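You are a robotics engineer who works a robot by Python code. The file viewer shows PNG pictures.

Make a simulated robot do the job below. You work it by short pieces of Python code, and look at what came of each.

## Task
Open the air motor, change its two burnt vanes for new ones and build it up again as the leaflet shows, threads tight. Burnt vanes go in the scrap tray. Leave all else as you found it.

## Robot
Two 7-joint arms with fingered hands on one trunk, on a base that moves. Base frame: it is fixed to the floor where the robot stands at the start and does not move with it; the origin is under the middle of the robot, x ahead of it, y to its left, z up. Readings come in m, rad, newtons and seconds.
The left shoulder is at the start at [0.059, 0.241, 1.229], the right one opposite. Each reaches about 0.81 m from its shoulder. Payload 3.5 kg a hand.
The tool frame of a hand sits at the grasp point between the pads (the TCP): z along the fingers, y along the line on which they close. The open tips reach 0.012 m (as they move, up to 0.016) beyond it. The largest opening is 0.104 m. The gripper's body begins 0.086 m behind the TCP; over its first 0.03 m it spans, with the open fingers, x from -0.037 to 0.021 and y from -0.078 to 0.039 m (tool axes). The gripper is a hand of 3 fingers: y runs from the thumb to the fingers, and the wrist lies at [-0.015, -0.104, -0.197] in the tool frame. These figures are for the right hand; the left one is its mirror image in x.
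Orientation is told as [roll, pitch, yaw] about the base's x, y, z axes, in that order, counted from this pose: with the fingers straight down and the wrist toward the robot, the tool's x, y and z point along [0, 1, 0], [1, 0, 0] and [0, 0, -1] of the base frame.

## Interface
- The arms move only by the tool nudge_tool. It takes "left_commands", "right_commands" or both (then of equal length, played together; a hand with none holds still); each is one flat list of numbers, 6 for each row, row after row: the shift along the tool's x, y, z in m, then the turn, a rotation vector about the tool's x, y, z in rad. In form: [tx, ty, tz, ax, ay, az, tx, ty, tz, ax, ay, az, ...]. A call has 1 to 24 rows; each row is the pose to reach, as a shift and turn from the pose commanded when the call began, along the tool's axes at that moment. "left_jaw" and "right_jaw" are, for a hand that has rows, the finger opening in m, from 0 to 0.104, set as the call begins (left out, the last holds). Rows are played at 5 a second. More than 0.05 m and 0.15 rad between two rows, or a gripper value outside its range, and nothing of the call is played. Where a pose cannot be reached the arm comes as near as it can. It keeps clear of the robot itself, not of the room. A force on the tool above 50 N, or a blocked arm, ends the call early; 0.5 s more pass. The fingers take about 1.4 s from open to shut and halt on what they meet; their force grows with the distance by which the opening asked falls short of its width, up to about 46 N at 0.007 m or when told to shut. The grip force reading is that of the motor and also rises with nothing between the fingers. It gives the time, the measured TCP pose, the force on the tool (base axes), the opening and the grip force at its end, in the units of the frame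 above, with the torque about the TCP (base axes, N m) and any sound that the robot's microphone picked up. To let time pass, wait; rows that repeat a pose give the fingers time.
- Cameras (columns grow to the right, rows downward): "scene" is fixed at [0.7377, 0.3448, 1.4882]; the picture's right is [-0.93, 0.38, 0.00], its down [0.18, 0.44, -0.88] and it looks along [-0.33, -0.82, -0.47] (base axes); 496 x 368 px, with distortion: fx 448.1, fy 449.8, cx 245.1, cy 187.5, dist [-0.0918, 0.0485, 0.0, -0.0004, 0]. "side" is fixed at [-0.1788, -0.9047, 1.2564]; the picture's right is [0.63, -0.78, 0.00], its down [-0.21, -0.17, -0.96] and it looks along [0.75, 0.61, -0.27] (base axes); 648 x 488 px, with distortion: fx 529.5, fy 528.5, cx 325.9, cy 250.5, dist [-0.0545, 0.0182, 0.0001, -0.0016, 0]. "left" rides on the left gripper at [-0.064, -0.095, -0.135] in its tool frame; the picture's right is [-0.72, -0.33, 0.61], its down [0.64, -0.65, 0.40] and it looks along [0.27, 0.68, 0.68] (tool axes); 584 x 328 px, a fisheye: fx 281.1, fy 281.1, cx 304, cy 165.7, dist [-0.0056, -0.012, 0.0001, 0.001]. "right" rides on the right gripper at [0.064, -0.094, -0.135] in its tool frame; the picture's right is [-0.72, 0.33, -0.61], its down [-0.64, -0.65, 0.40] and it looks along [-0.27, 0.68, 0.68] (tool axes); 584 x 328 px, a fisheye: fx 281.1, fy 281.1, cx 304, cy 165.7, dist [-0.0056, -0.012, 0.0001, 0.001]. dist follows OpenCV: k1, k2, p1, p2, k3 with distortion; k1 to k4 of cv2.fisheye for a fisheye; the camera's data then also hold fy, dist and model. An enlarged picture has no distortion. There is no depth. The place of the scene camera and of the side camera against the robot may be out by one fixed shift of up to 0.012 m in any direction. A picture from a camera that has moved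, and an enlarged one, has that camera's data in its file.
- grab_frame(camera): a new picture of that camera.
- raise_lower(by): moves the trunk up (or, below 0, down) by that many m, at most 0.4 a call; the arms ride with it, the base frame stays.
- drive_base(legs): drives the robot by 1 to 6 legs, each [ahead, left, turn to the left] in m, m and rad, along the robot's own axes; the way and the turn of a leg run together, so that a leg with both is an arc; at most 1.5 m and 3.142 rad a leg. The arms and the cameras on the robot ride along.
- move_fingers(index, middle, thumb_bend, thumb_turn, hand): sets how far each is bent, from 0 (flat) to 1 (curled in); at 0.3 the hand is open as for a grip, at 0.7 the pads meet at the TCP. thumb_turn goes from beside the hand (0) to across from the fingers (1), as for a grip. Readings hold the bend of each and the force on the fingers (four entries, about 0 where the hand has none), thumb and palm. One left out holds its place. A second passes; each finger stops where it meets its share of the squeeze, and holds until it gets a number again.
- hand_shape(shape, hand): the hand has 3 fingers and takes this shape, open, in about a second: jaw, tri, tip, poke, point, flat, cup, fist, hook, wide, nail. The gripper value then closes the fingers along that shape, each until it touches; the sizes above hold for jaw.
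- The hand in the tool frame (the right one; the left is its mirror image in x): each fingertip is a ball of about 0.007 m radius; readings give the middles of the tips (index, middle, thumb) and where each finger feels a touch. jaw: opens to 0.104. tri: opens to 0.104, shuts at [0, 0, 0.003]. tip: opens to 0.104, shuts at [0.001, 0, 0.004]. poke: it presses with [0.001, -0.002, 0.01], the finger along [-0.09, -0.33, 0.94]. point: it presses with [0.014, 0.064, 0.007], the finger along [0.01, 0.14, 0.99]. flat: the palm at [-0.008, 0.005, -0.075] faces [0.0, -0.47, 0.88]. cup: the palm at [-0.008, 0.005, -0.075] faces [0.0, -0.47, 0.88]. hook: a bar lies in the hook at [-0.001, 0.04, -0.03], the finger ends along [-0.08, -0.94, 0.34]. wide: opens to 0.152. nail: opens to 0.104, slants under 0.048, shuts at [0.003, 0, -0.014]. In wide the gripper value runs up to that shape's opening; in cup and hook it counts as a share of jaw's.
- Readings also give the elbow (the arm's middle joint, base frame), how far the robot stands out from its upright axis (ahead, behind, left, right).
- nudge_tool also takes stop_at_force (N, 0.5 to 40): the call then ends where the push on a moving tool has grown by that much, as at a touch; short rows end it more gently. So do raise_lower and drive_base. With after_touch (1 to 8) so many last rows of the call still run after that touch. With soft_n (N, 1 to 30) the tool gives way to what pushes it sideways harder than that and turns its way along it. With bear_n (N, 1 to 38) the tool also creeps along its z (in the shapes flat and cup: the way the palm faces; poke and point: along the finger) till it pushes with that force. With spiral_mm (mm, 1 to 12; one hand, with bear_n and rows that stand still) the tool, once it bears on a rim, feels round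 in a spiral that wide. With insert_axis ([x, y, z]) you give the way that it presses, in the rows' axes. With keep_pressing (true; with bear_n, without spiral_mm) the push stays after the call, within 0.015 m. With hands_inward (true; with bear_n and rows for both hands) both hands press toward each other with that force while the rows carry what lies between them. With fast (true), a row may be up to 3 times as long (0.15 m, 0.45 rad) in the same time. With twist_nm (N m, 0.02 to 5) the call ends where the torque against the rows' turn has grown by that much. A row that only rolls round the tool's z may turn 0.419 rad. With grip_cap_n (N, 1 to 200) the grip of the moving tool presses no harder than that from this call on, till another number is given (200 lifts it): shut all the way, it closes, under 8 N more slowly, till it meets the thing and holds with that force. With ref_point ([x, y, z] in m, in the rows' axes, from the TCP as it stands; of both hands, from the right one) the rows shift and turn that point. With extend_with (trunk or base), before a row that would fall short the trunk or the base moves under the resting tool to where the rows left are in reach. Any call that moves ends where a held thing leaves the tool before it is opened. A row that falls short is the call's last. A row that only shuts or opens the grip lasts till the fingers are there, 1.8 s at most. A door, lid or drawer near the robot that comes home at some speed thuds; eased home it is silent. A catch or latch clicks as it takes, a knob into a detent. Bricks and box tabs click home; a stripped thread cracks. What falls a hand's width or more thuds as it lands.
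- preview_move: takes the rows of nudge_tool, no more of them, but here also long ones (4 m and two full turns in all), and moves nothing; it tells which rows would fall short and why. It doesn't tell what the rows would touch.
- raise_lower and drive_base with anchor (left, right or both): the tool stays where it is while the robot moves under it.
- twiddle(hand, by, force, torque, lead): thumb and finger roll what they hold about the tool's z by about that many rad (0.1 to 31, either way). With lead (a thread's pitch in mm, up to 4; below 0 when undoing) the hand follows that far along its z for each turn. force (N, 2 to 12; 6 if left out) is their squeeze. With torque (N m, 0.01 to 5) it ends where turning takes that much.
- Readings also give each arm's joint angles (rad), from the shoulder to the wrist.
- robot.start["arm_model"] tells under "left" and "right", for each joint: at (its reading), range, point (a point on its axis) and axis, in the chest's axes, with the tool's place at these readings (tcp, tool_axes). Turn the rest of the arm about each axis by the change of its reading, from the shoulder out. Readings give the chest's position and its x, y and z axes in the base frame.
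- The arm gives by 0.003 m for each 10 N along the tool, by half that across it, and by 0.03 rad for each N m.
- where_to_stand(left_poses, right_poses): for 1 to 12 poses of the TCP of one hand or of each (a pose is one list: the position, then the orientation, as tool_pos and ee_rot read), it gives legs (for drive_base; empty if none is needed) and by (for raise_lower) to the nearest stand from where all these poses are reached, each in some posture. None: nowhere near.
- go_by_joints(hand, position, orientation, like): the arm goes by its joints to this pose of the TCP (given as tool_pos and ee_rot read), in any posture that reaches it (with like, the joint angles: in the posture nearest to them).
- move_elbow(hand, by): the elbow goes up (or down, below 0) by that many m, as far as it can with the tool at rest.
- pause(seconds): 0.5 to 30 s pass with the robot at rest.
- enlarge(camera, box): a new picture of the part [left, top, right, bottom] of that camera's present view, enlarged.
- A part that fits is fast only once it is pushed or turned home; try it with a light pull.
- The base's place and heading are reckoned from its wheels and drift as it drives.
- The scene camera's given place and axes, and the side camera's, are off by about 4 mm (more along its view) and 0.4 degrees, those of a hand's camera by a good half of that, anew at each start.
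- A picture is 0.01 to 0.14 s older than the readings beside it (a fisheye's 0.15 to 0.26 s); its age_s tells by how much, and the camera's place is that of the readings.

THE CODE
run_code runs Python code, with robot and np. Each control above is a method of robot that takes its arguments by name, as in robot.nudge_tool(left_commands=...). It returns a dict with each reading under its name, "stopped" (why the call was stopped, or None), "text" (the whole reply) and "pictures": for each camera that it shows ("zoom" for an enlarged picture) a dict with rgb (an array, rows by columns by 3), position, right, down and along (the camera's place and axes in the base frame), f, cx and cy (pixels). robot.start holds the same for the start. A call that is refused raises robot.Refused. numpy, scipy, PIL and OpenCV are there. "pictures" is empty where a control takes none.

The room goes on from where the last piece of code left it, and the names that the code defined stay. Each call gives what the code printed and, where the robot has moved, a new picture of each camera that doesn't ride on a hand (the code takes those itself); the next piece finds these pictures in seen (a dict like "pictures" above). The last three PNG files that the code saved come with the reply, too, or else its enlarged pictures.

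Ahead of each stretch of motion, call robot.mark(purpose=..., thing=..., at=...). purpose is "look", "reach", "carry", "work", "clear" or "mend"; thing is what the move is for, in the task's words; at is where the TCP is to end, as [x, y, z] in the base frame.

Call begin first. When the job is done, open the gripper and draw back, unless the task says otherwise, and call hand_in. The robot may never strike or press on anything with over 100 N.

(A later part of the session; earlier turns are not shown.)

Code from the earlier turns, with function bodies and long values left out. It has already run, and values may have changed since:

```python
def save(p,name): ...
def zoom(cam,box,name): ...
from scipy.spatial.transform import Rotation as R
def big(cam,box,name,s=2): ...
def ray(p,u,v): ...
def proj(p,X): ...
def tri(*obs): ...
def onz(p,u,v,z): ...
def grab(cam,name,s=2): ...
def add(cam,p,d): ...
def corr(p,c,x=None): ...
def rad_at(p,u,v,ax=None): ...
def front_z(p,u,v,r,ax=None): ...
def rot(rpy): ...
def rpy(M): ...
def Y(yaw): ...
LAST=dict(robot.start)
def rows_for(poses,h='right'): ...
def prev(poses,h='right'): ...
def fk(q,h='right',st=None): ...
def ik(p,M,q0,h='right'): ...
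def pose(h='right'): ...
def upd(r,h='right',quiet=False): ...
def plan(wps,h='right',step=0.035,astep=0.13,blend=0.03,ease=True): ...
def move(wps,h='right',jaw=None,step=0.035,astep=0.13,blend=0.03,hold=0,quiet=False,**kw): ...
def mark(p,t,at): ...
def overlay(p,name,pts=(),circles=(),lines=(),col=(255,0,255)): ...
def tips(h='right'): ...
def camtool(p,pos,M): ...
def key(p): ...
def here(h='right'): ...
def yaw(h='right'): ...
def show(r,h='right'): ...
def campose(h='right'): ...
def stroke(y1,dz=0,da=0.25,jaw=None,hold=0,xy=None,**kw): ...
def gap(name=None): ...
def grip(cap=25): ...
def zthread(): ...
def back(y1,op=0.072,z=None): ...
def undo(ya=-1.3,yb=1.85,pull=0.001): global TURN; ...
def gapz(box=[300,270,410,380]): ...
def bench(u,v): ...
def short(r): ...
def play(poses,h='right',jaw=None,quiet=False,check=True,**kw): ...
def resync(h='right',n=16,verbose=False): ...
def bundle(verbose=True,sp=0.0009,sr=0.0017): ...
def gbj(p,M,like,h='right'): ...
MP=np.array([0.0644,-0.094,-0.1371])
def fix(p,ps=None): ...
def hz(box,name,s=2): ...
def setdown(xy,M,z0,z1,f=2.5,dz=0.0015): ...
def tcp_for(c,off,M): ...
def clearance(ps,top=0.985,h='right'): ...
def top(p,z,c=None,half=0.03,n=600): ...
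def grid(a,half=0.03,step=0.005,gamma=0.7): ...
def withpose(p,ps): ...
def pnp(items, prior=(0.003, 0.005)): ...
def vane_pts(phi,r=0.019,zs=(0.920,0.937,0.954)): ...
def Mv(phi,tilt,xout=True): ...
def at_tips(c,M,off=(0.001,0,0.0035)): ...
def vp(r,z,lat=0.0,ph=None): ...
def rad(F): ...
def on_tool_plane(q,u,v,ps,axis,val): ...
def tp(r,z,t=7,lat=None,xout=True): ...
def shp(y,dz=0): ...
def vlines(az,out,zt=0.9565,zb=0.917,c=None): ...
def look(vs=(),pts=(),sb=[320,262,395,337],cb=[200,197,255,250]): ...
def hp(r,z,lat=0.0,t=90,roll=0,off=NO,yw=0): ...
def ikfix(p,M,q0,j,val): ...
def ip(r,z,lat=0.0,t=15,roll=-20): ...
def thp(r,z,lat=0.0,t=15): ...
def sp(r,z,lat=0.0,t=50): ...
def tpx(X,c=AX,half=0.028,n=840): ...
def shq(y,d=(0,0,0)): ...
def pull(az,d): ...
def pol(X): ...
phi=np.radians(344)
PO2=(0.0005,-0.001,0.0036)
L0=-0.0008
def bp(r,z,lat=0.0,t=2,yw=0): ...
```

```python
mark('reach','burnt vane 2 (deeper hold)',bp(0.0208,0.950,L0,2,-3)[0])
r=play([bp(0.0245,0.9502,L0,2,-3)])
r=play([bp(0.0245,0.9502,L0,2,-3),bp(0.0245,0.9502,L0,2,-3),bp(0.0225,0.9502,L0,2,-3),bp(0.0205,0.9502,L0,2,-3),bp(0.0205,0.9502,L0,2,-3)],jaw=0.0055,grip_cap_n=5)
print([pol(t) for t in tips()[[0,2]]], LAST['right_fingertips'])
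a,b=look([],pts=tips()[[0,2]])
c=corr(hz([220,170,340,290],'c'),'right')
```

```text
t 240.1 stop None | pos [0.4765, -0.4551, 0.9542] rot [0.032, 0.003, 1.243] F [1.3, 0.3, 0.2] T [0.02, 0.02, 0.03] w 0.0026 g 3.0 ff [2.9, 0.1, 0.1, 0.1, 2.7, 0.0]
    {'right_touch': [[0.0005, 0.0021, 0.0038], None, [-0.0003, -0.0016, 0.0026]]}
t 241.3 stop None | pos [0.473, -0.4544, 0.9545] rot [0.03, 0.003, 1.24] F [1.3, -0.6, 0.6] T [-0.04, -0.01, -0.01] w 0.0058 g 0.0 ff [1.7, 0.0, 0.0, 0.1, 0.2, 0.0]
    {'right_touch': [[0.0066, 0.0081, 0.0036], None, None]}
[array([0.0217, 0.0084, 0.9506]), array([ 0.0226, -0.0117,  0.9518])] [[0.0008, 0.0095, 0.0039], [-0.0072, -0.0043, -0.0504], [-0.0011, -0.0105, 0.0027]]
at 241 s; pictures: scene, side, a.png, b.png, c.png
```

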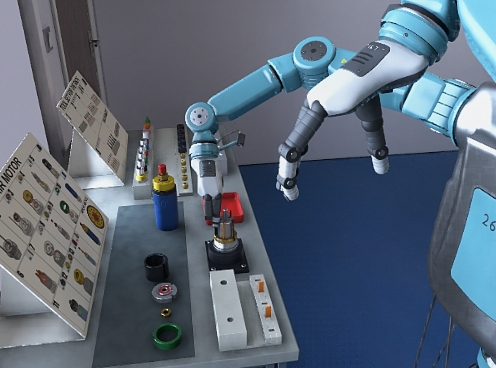

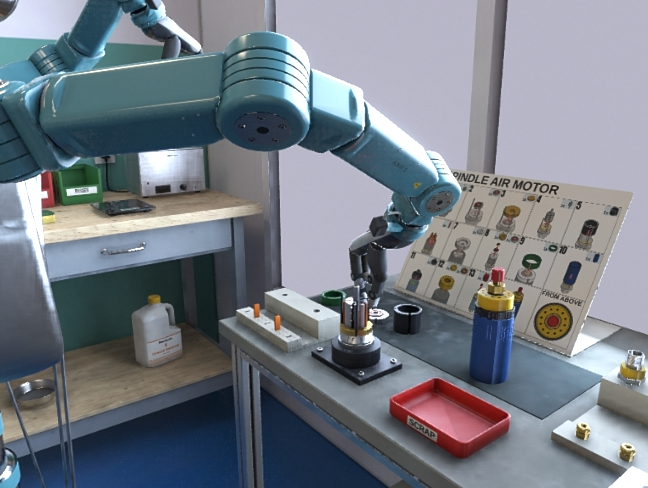

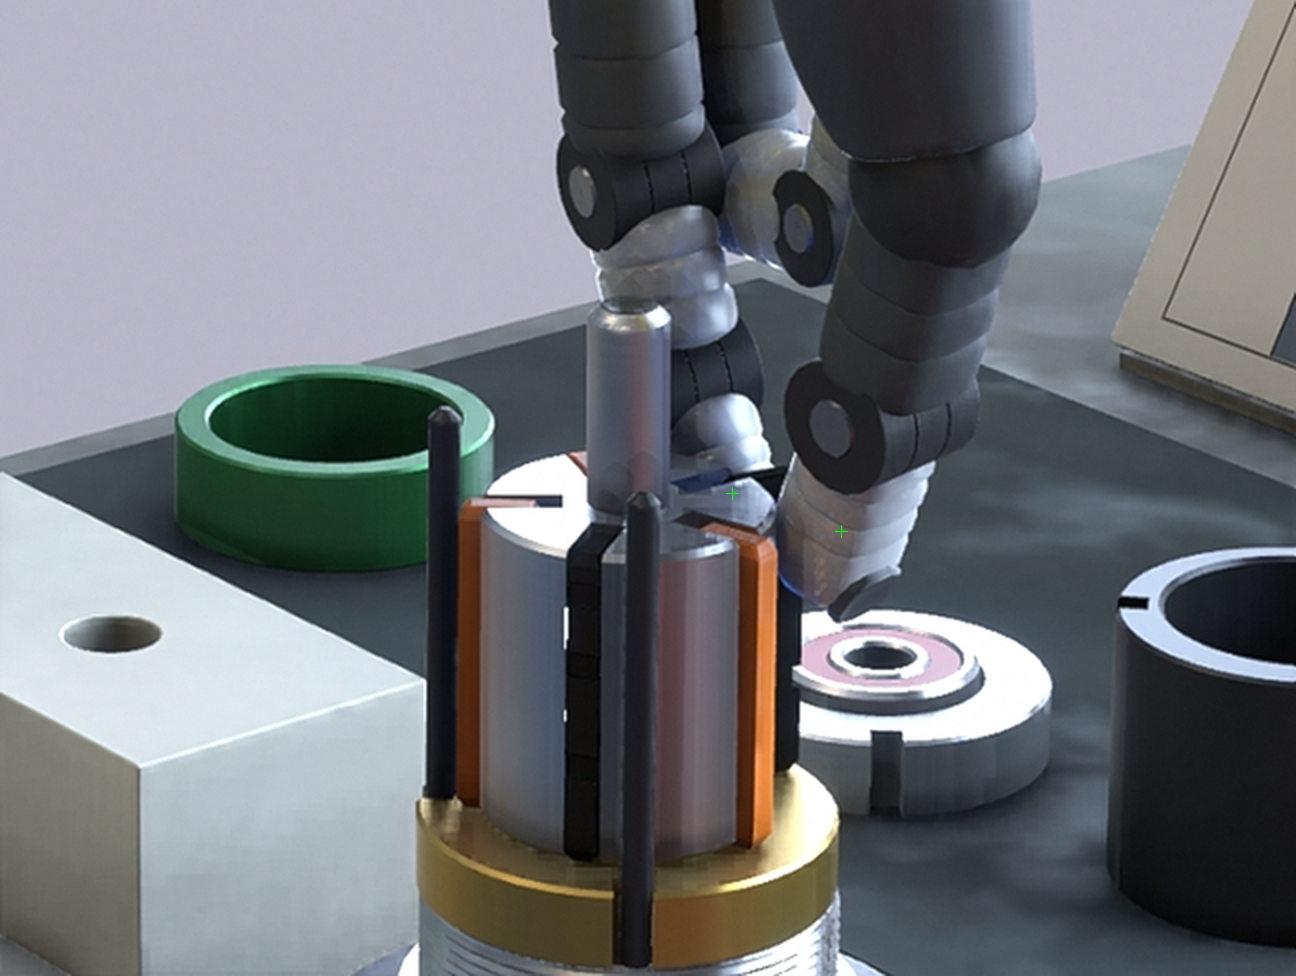

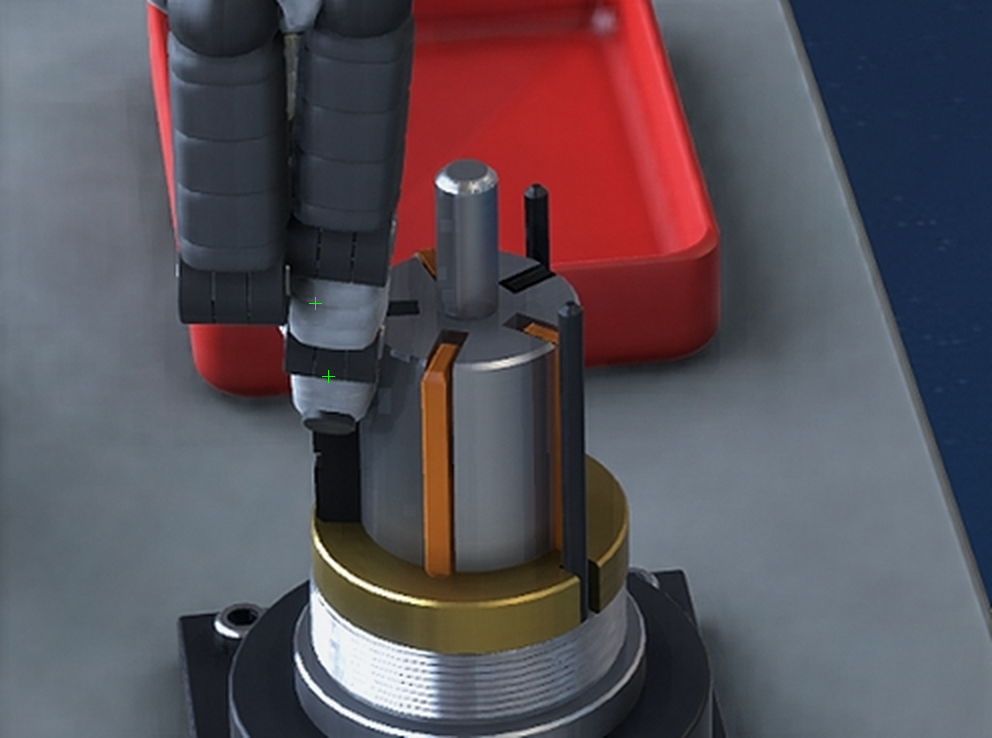

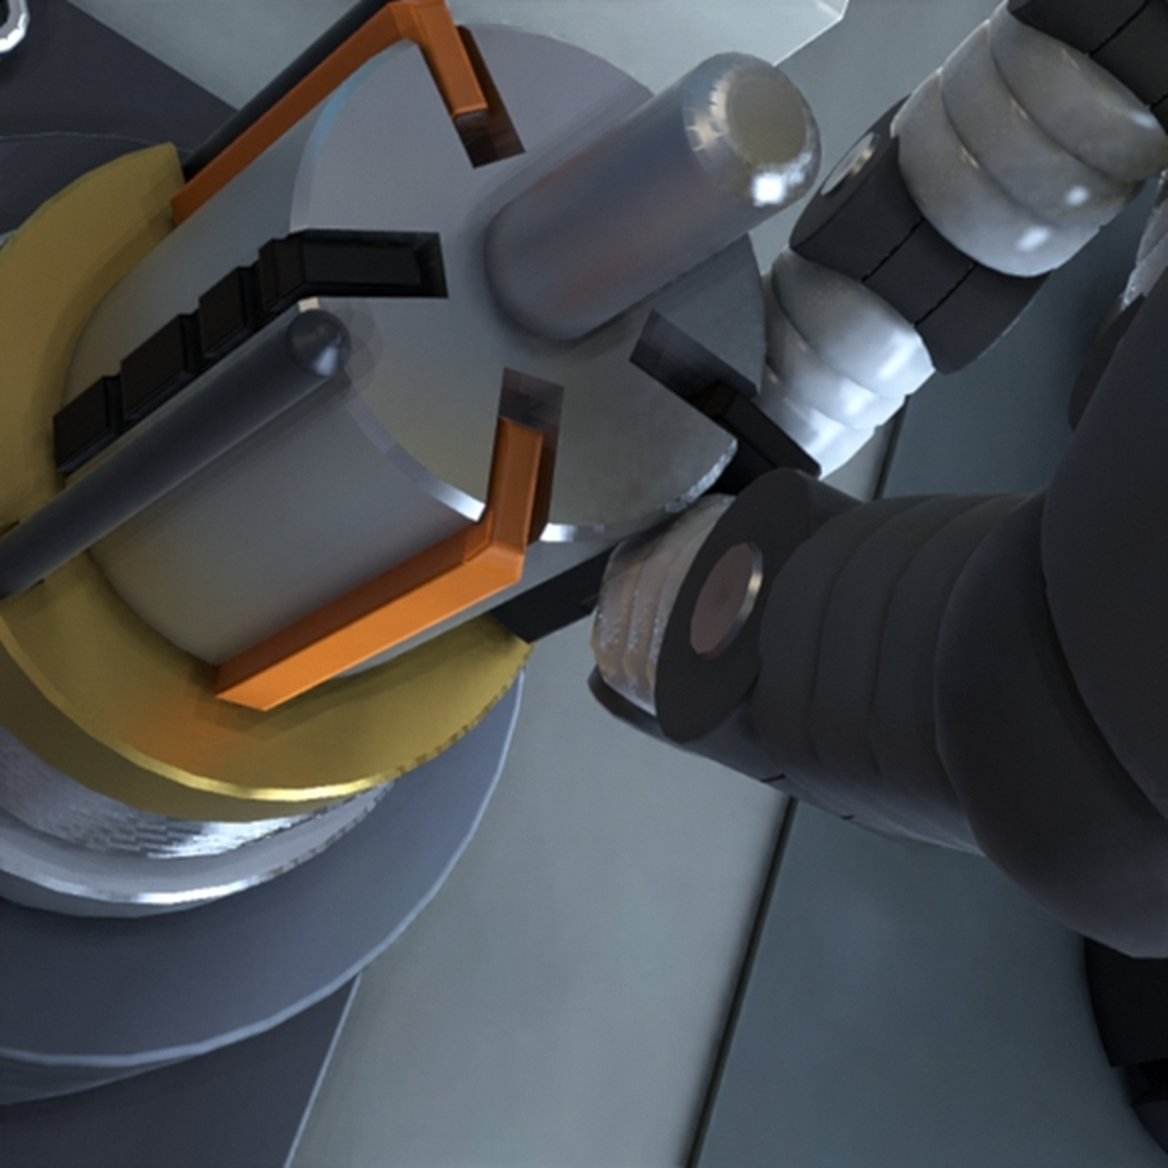

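```python
mark('carry','burnt vane 2',[0.395,-0.635,0.895])
r=play([here(),bp(0.0225,0.9508,L0,2,-3),bp(0.026,0.953,L0,2,-3),bp(0.031,0.957,L0,2,-4),bp(0.037,0.962,L0,2,-8)],jaw=0.0,grip_cap_n=5)
print(LAST['right_fingertips'],LAST['right_joint angles'])
a,b=look([],pts=tips()[[0,2]],sb=[330,262,405,337],cb=[192,197,247,250])
t=corr(big('side',[380,365,520,465],'c'),'side')
```

```text
t 242.8 stop None | pos [0.4873, -0.4583, 0.9649] rot [0.037, 0.003, 1.155] F [0.4, 0.0, -0.1] T [0.04, 0.0, -0.03] w 0.0024 g 3.2 ff [2.8, 0.1, 0.0, 0.0, 2.8, 0.1]
    {'right_touch': [[0.0003, 0.0022, 0.004], None, [0.0005, -0.0015, 0.0035]]}
[[0.0024, 0.007, 0.0037], [-0.0083, -0.0046, -0.0532], [-0.0002, -0.0073, 0.0029]] [-1.051, 2.079, 0.585, 1.119, 2.782, -1.096, -1.632]
at 243 s; pictures: scene, side, a.png, b.png, c.png
```

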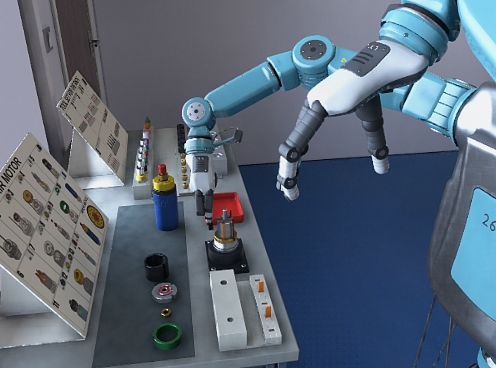

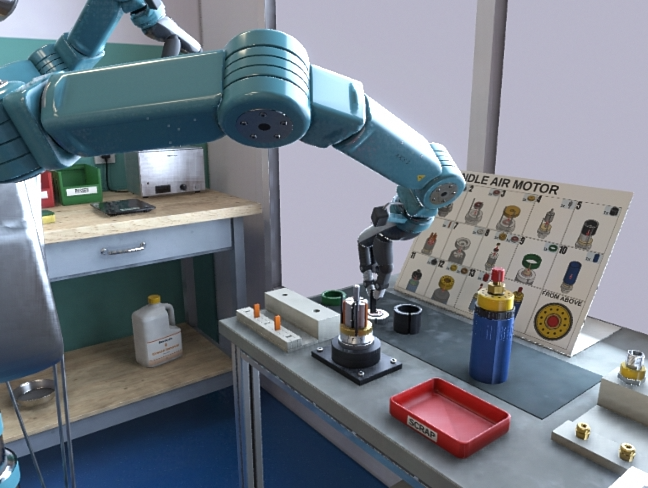

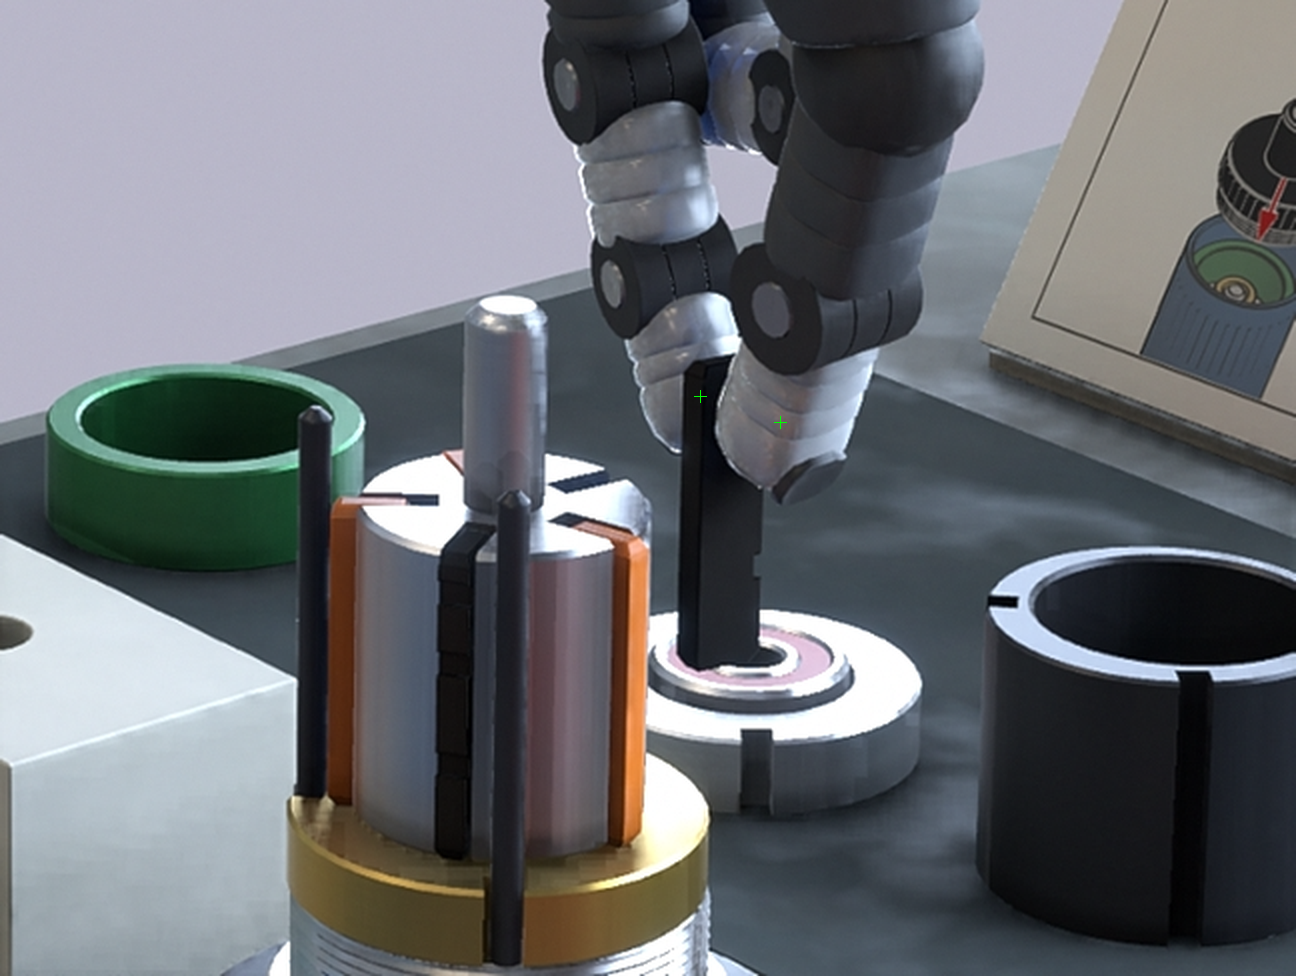

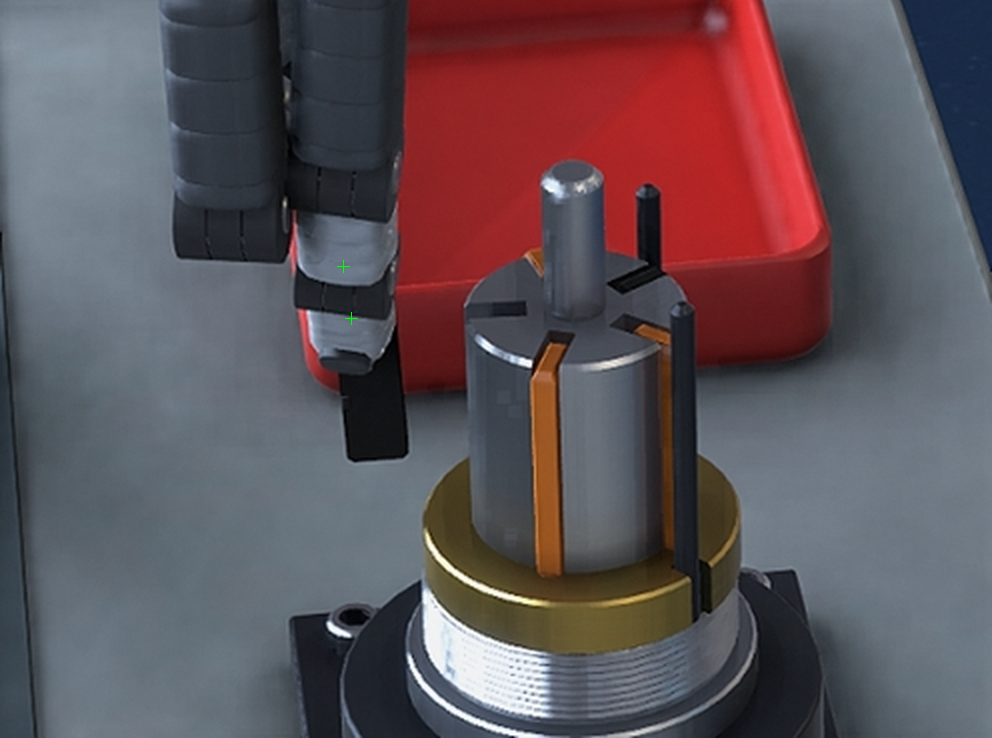

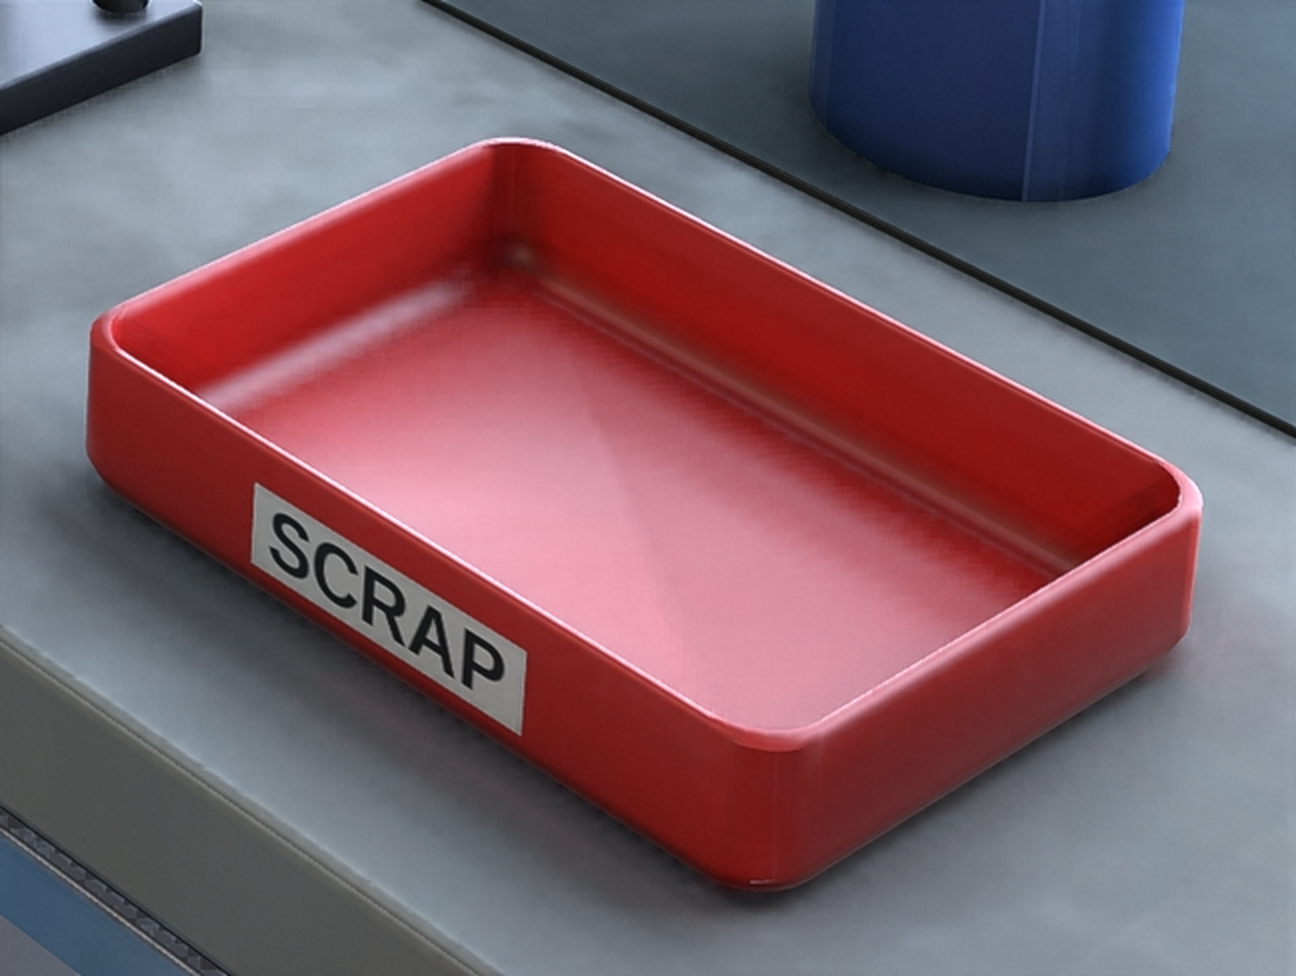

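```python
C4=np.array([onz(t,u,v,0.872) for u,v in ((75,325),(515,125),(1225,490),(770,755))]); print(C4,C4.mean(0))
TC=C4.mean(0)[:2]; ax=np.array([np.cos(1.339),np.sin(1.339)])
def trayp(s,w,z,t):
    M=Mv(1.339,np.radians(t),True); c=np.array([*(TC+s*ax+w*np.array([ax[1],-ax[0]])),z]); return (at_tips(c,M,PO2),M)
wps=[([0.487,-0.505,0.972],Y(0.85)),([0.44,-0.585,0.955],rot([-0.2,0,0.25])),trayp(-0.005,0.012,0.925,28),trayp(-0.005,0.012,0.889,30)]
ps=plan(wps,step=0.025,astep=0.13); print(len(ps),rpy(wps[-1][1]))
print(prev(ps)['text'])
q=np.array(LAST['right_joint angles'])
for p,M in ps[::2]+[ps[-1]]:
    q,e=ik(p,M,q); J=fk(q)[2]; print(np.round(p,3),np.round(q,2),round(e,3),'wrist',np.round(J[5],2),'cam',np.round(p+M@MP,3))
print(clearance(ps))
```

```text
[[ 0.3605 -0.5681  0.872 ]
 [ 0.456  -0.5906  0.872 ]
 [ 0.4266 -0.7166  0.872 ]
 [ 0.3304 -0.6929  0.872 ]] [ 0.3934 -0.642   0.872 ]
15 [-0.5236  0.     -0.2318]
every row is in reach
right fingertips at the last pose, as now bent (base frame): [[0.412, -0.65, 0.888], [0.406, -0.629, 0.943], [0.397, -0.648, 0.89]]
[ 0.488 -0.469  0.967] [-1.03  2.04  0.59  1.14  2.75 -1.05 -1.57] 0.0 wrist [ 0.46 -0.57  1.16] cam [ 0.39  -0.523  1.106]
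[ 0.482 -0.511  0.97 ] [-0.93  1.93  0.53  1.18  2.67 -0.94 -1.42] 0.0 wrist [ 0.42 -0.6   1.17] cam [ 0.371 -0.538  1.107]
[ 0.468 -0.537  0.965] [-0.67  1.78  0.36  1.38  2.36 -0.73 -1.09] 0.001 wrist [ 0.39 -0.59  1.16] cam [ 0.35  -0.528  1.098]
[ 0.451 -0.567  0.959] [-0.54  1.53  0.46  1.53  1.76 -0.75 -0.61] 0.002 wrist [ 0.35 -0.59  1.16] cam [ 0.333 -0.522  1.085]
[ 0.434 -0.596  0.95 ] [-0.51  1.36  0.53  1.64  1.28 -0.82 -0.23] 0.001 wrist [ 0.33 -0.58  1.15] cam [ 0.327 -0.515  1.068]
[ 0.418 -0.625  0.938] [-0.44  1.28  0.48  1.71  0.88 -0.91  0.08] 0.001 wrist [ 0.32 -0.56  1.13] cam [ 0.332 -0.509  1.043]
[ 0.407 -0.646  0.925] [-0.31  1.22  0.34  1.73  0.57 -1.03  0.31] 0.001 wrist [ 0.32 -0.54  1.11] cam [ 0.343 -0.506  1.015]
[ 0.405 -0.649  0.892] [-0.24  1.16  0.22  1.69  0.47 -0.99  0.32] 0.0 wrist [ 0.32 -0.54  1.07] cam [ 0.342 -0.506  0.979]
[ 0.405 -0.649  0.892] [-0.23  1.15  0.22  1.69  0.47 -0.99  0.31] 0.0 wrist [ 0.32 -0.54  1.07] cam [ 0.342 -0.506  0.979]
[0.1057 0.0699 0.0873]
at 243 s; pictures: scene, side
```

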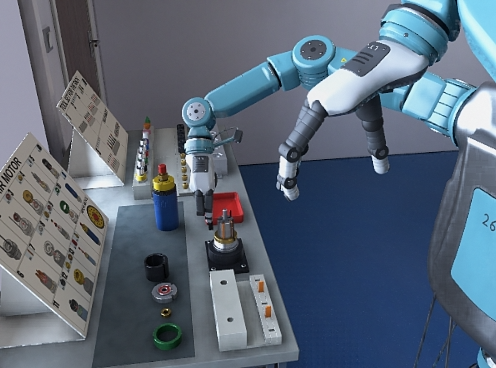

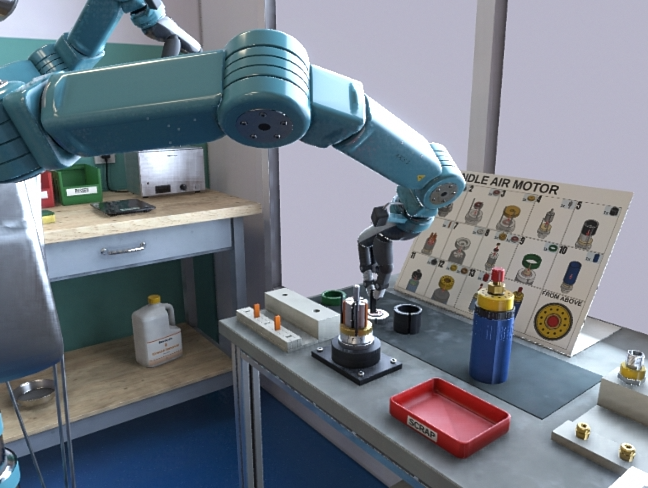

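```python
mark('carry','burnt vane 2',ps[-1][0])
r=play(ps)
print(LAST['right_fingertips'],LAST['right_joint angles'],LAST['right_elbow'])
t=corr(big('side',[380,345,520,450],'a'),'side'); t2=corr(big('scene',[190,170,260,230],'b'),'scene')
```

```text
t 246.3 stop None | pos [0.4036, -0.6493, 0.8904] rot [-0.524, 0.0, -0.235] F [0.4, 0.7, 0.6] T [-0.01, -0.01, 0.02] w 0.002 g 2.5 ff [2.8, 0.1, 0.0, 0.0, 2.8, 0.0]
    {'right_touch': [[0.0009, 0.0017, 0.0039], None, [0.0, -0.002, 0.003]]}
[[0.0024, 0.007, 0.0037], [-0.0083, -0.0046, -0.0532], [-0.0002, -0.0073, 0.0029]] [-0.33, 1.304, 0.164, 1.686, 0.503, -0.913, 0.494] [0.0544, -0.5317, 1.1465]
at 246 s; pictures: scene, side, a.png, b.png
```

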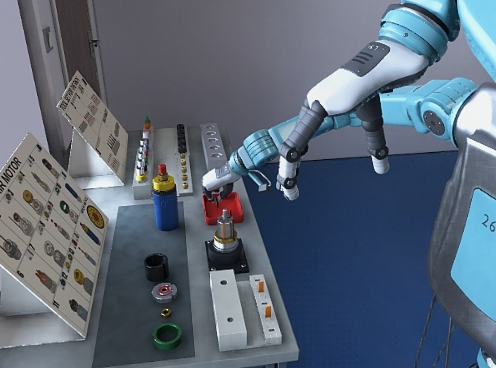

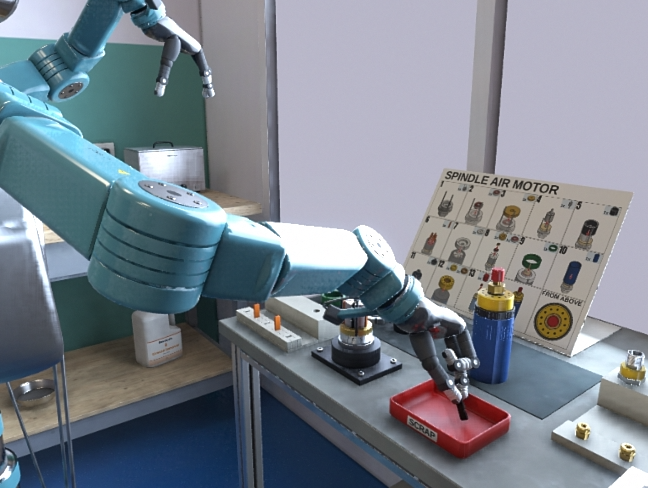

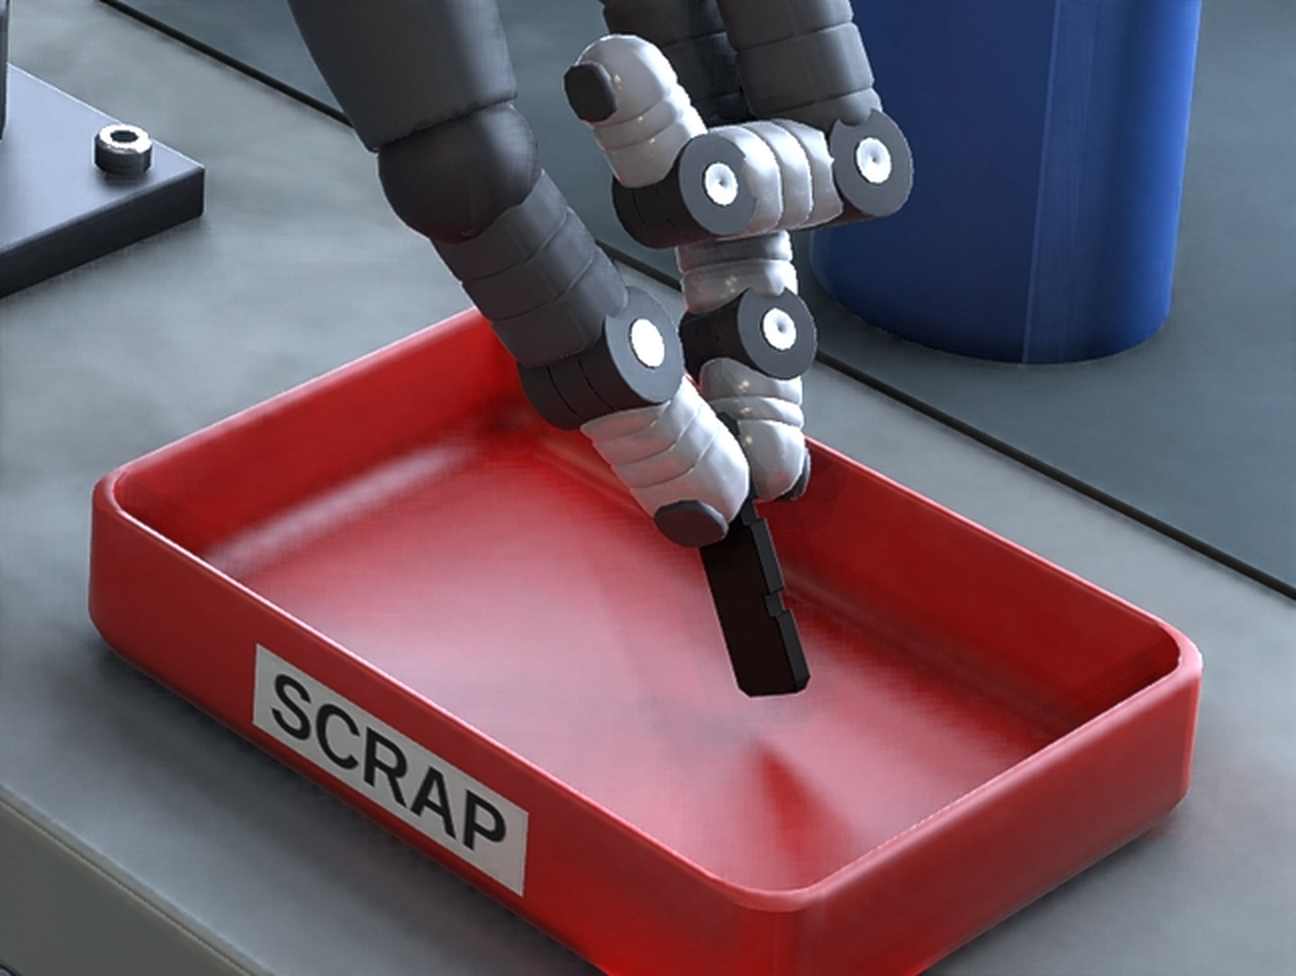

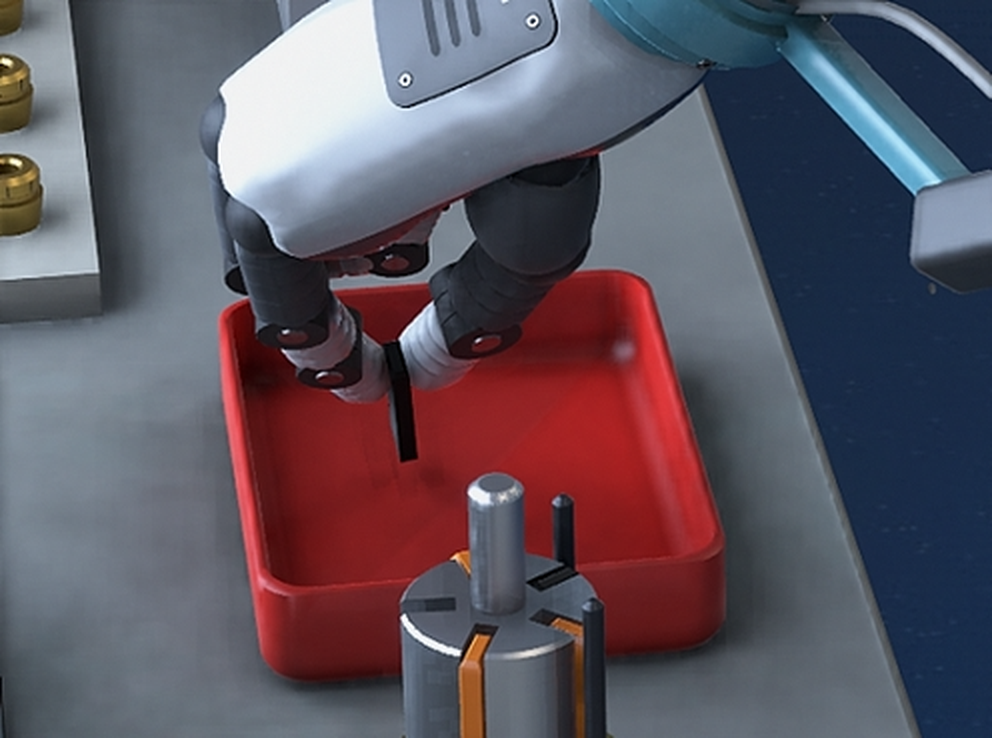

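```python
r=play([trayp(-0.005,0.012,0.8868,30)],quiet=True)
mark('clear','burnt vane 2',trayp(0.0,0.012,0.92,25)[0])
r=play([here(),here(),here(),trayp(-0.005,0.012,0.895,30),trayp(-0.002,0.012,0.915,27)],jaw=0.022,grip_cap_n=13)
t=corr(big('side',[380,345,520,450],'c'),'side')
SH=np.array([0.4516,-0.4468,0.976])
def shq(y,d=(0,0,0)): return (at_tips(SH+np.array(d),Y(y),(0.0006,-0.0012,0.0035)),Y(y))
wps=[([0.415,-0.59,0.99],rot([-0.25,0,-0.55])),shq(-1.1,(-0.005,-0.02,0.035)),shq(-1.2,(0,0,0.016)),shq(-1.2)]
ps=plan(wps,step=0.028,astep=0.13,blend=0.02); print(len(ps),prev(ps)['text']); print(clearance(ps))
a,b=look([(56,0.003),(128,0.0035),(200,0.002),(272,0.004)])
```

```text
t 249.5 stop None | pos [0.4066, -0.6476, 0.9186] rot [-0.469, -0.002, -0.232] F [-0.4, -0.1, -0.3] T [0.03, 0.02, 0.03] w 0.0214 g 0.0 ff [0.0, 0.0, 0.0, 0.0, 0.0, 0.1]
11 every row is in reach
right fingertips at the last pose, as now bent (base frame): [[0.458, -0.465, 0.976], [0.443, -0.447, 1.028], [0.445, -0.43, 0.977]]
[0.1325 0.0699 0.0977]
at 249 s; pictures: scene, side, c.png, a.png, b.png
```

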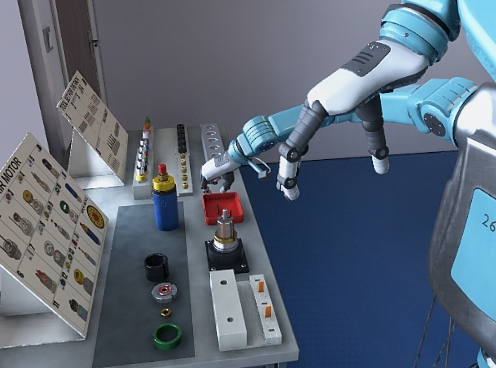

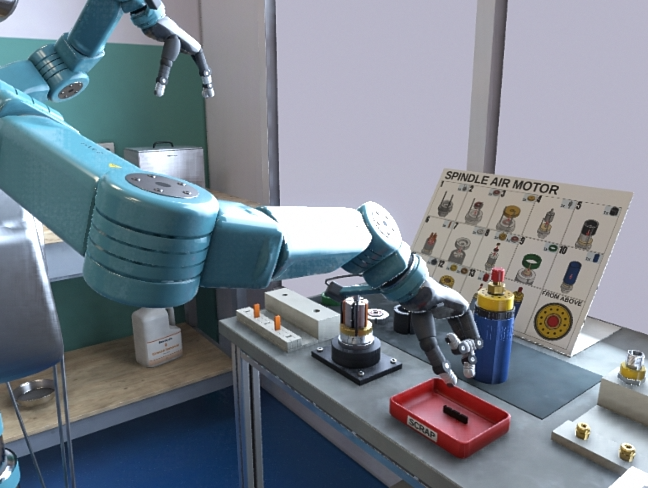

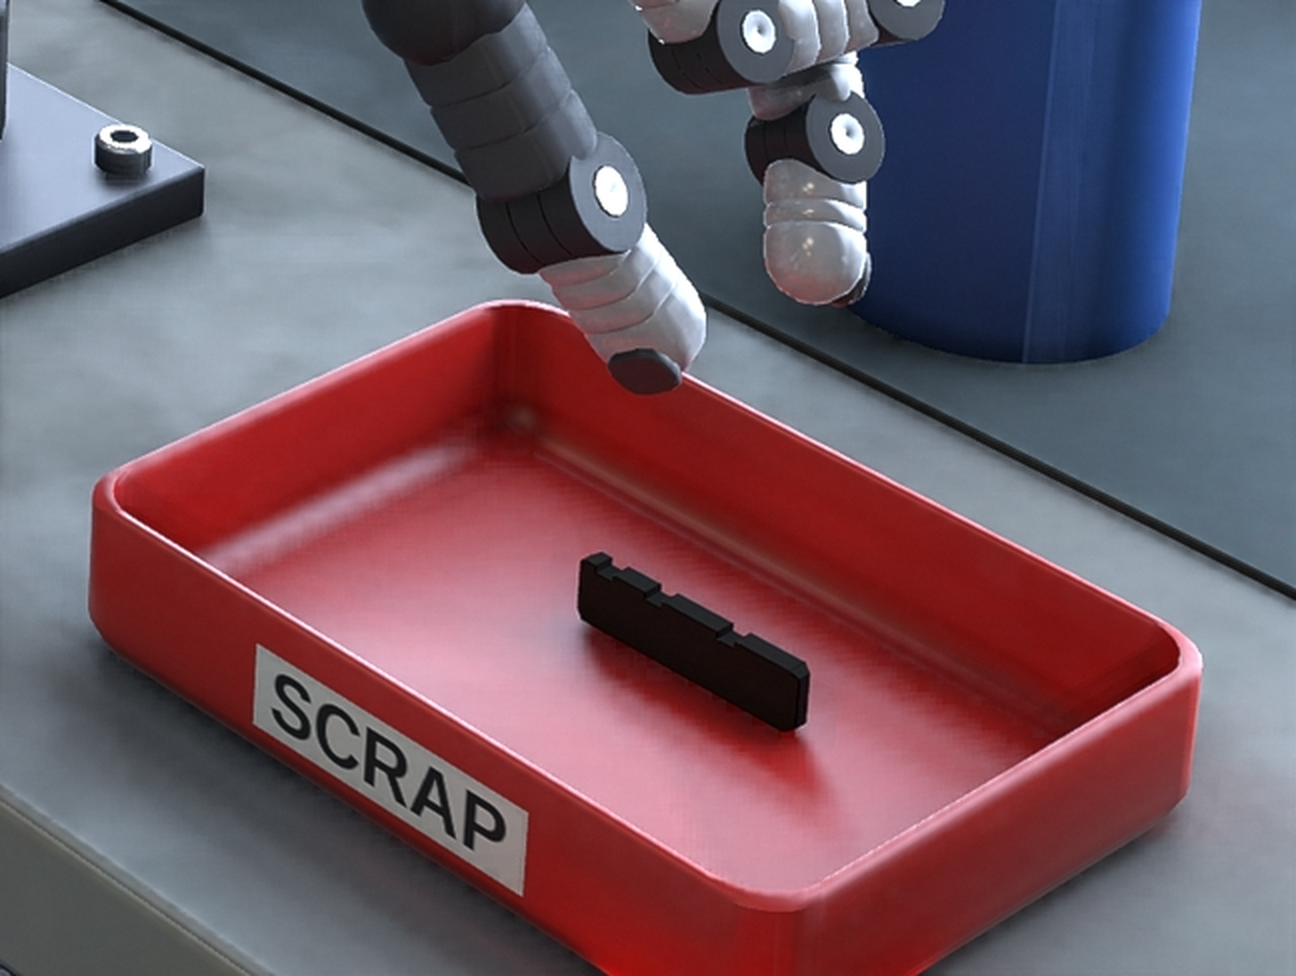

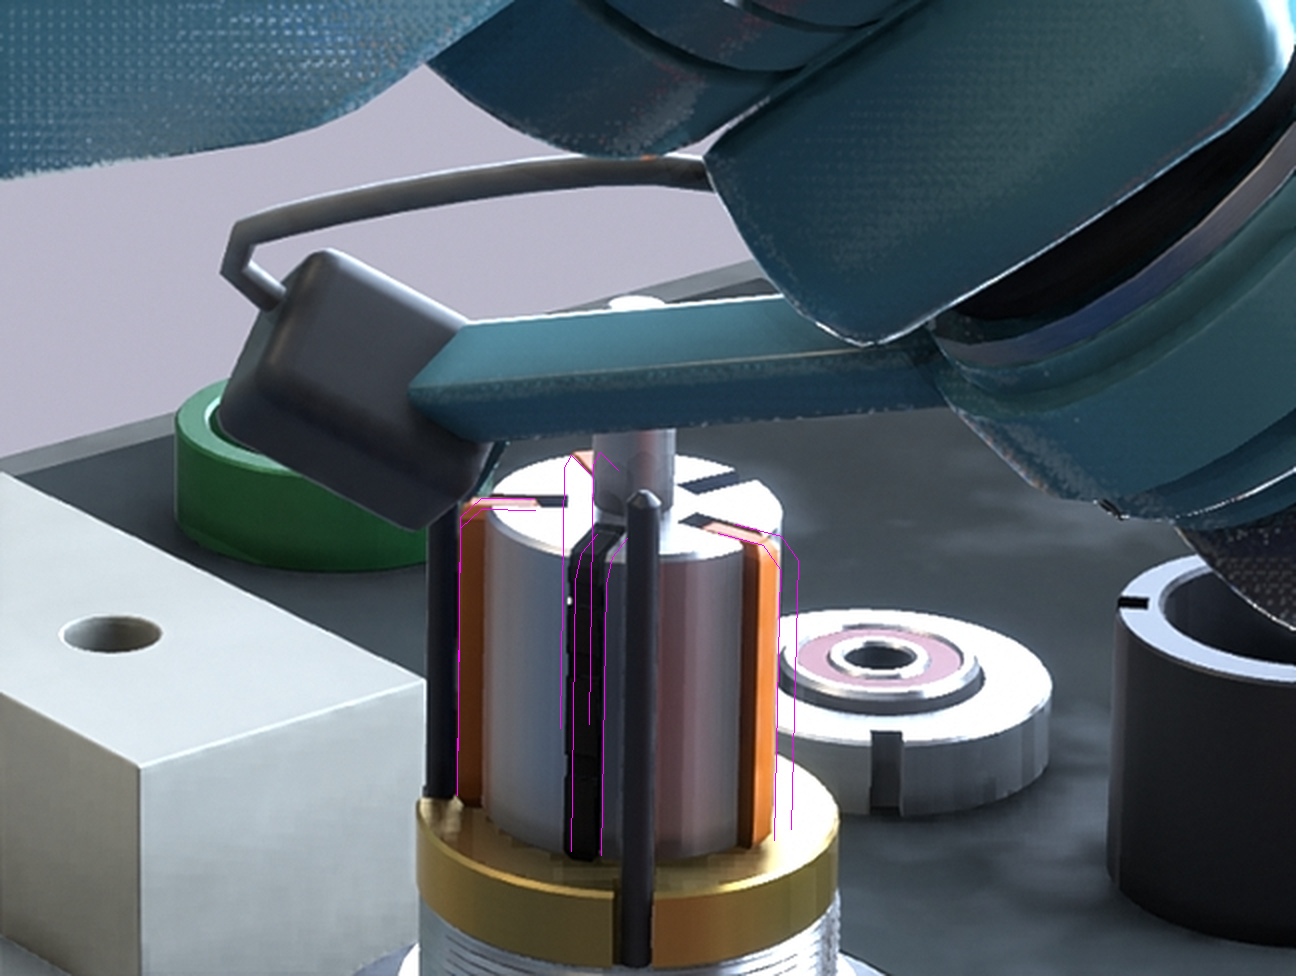

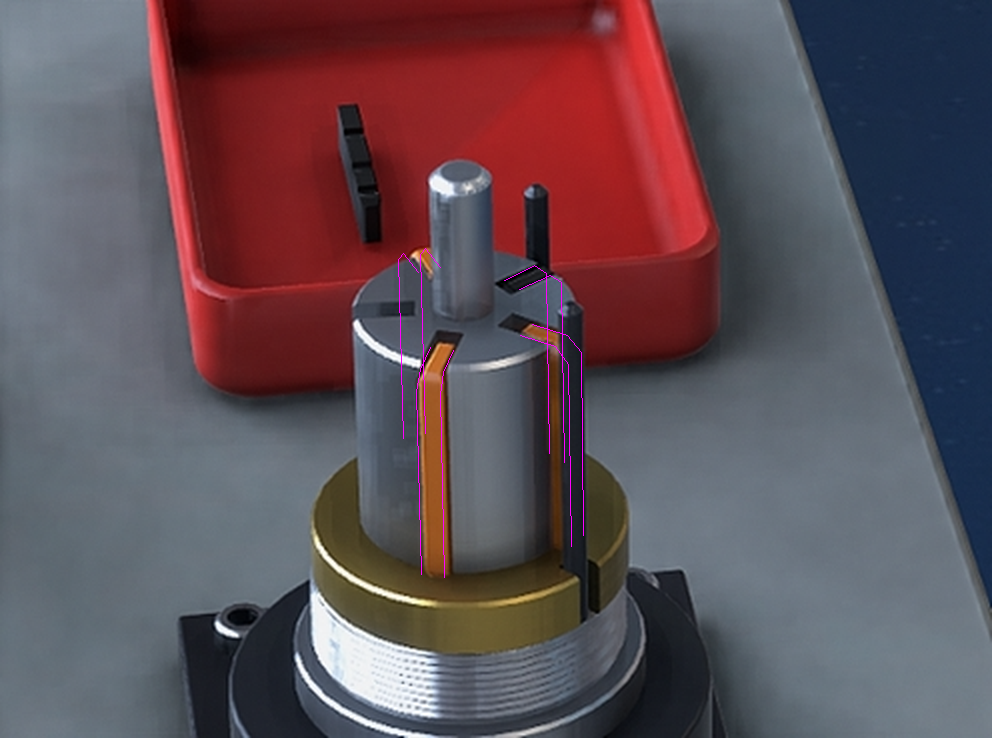

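```python
mark('reach','rotor shaft',shq(-1.2)[0])
r=play(ps+[ps[-1]])
print(tips(),LAST['right_fingertips'],LAST['right_joint angles'])
a,b=look([],pts=tips()[[0,2]])
print(prev([shq(y) for y in np.linspace(-1.2,1.6,10)])['text'])
```

```text
t 252.3 stop None | pos [0.4516, -0.4489, 0.9791] rot [-0.001, 0.001, -1.198] F [0.3, -0.5, 0.0] T [0.02, 0.02, 0.0] w 0.0214 g 0.0 ff [0.0, 0.1, 0.0, 0.0, 0.0, 0.0]
[[ 0.458  -0.4657  0.9753]
 [ 0.4429 -0.4482  1.0261]
 [ 0.445  -0.4317  0.9759]] [[-0.0002, 0.018, 0.0038], [-0.0079, -0.0039, -0.047], [0.0001, -0.0184, 0.0032]] [-0.737, 2.11, 0.457, 1.993, 1.112, -1.323, 2.164]
every row is in reach
right fingertips at the last pose, as now bent (base frame): [[0.452, -0.428, 0.976], [0.46, -0.449, 1.027], [0.453, -0.465, 0.977]]
at 252 s; pictures: scene, side, a.png, b.png
```

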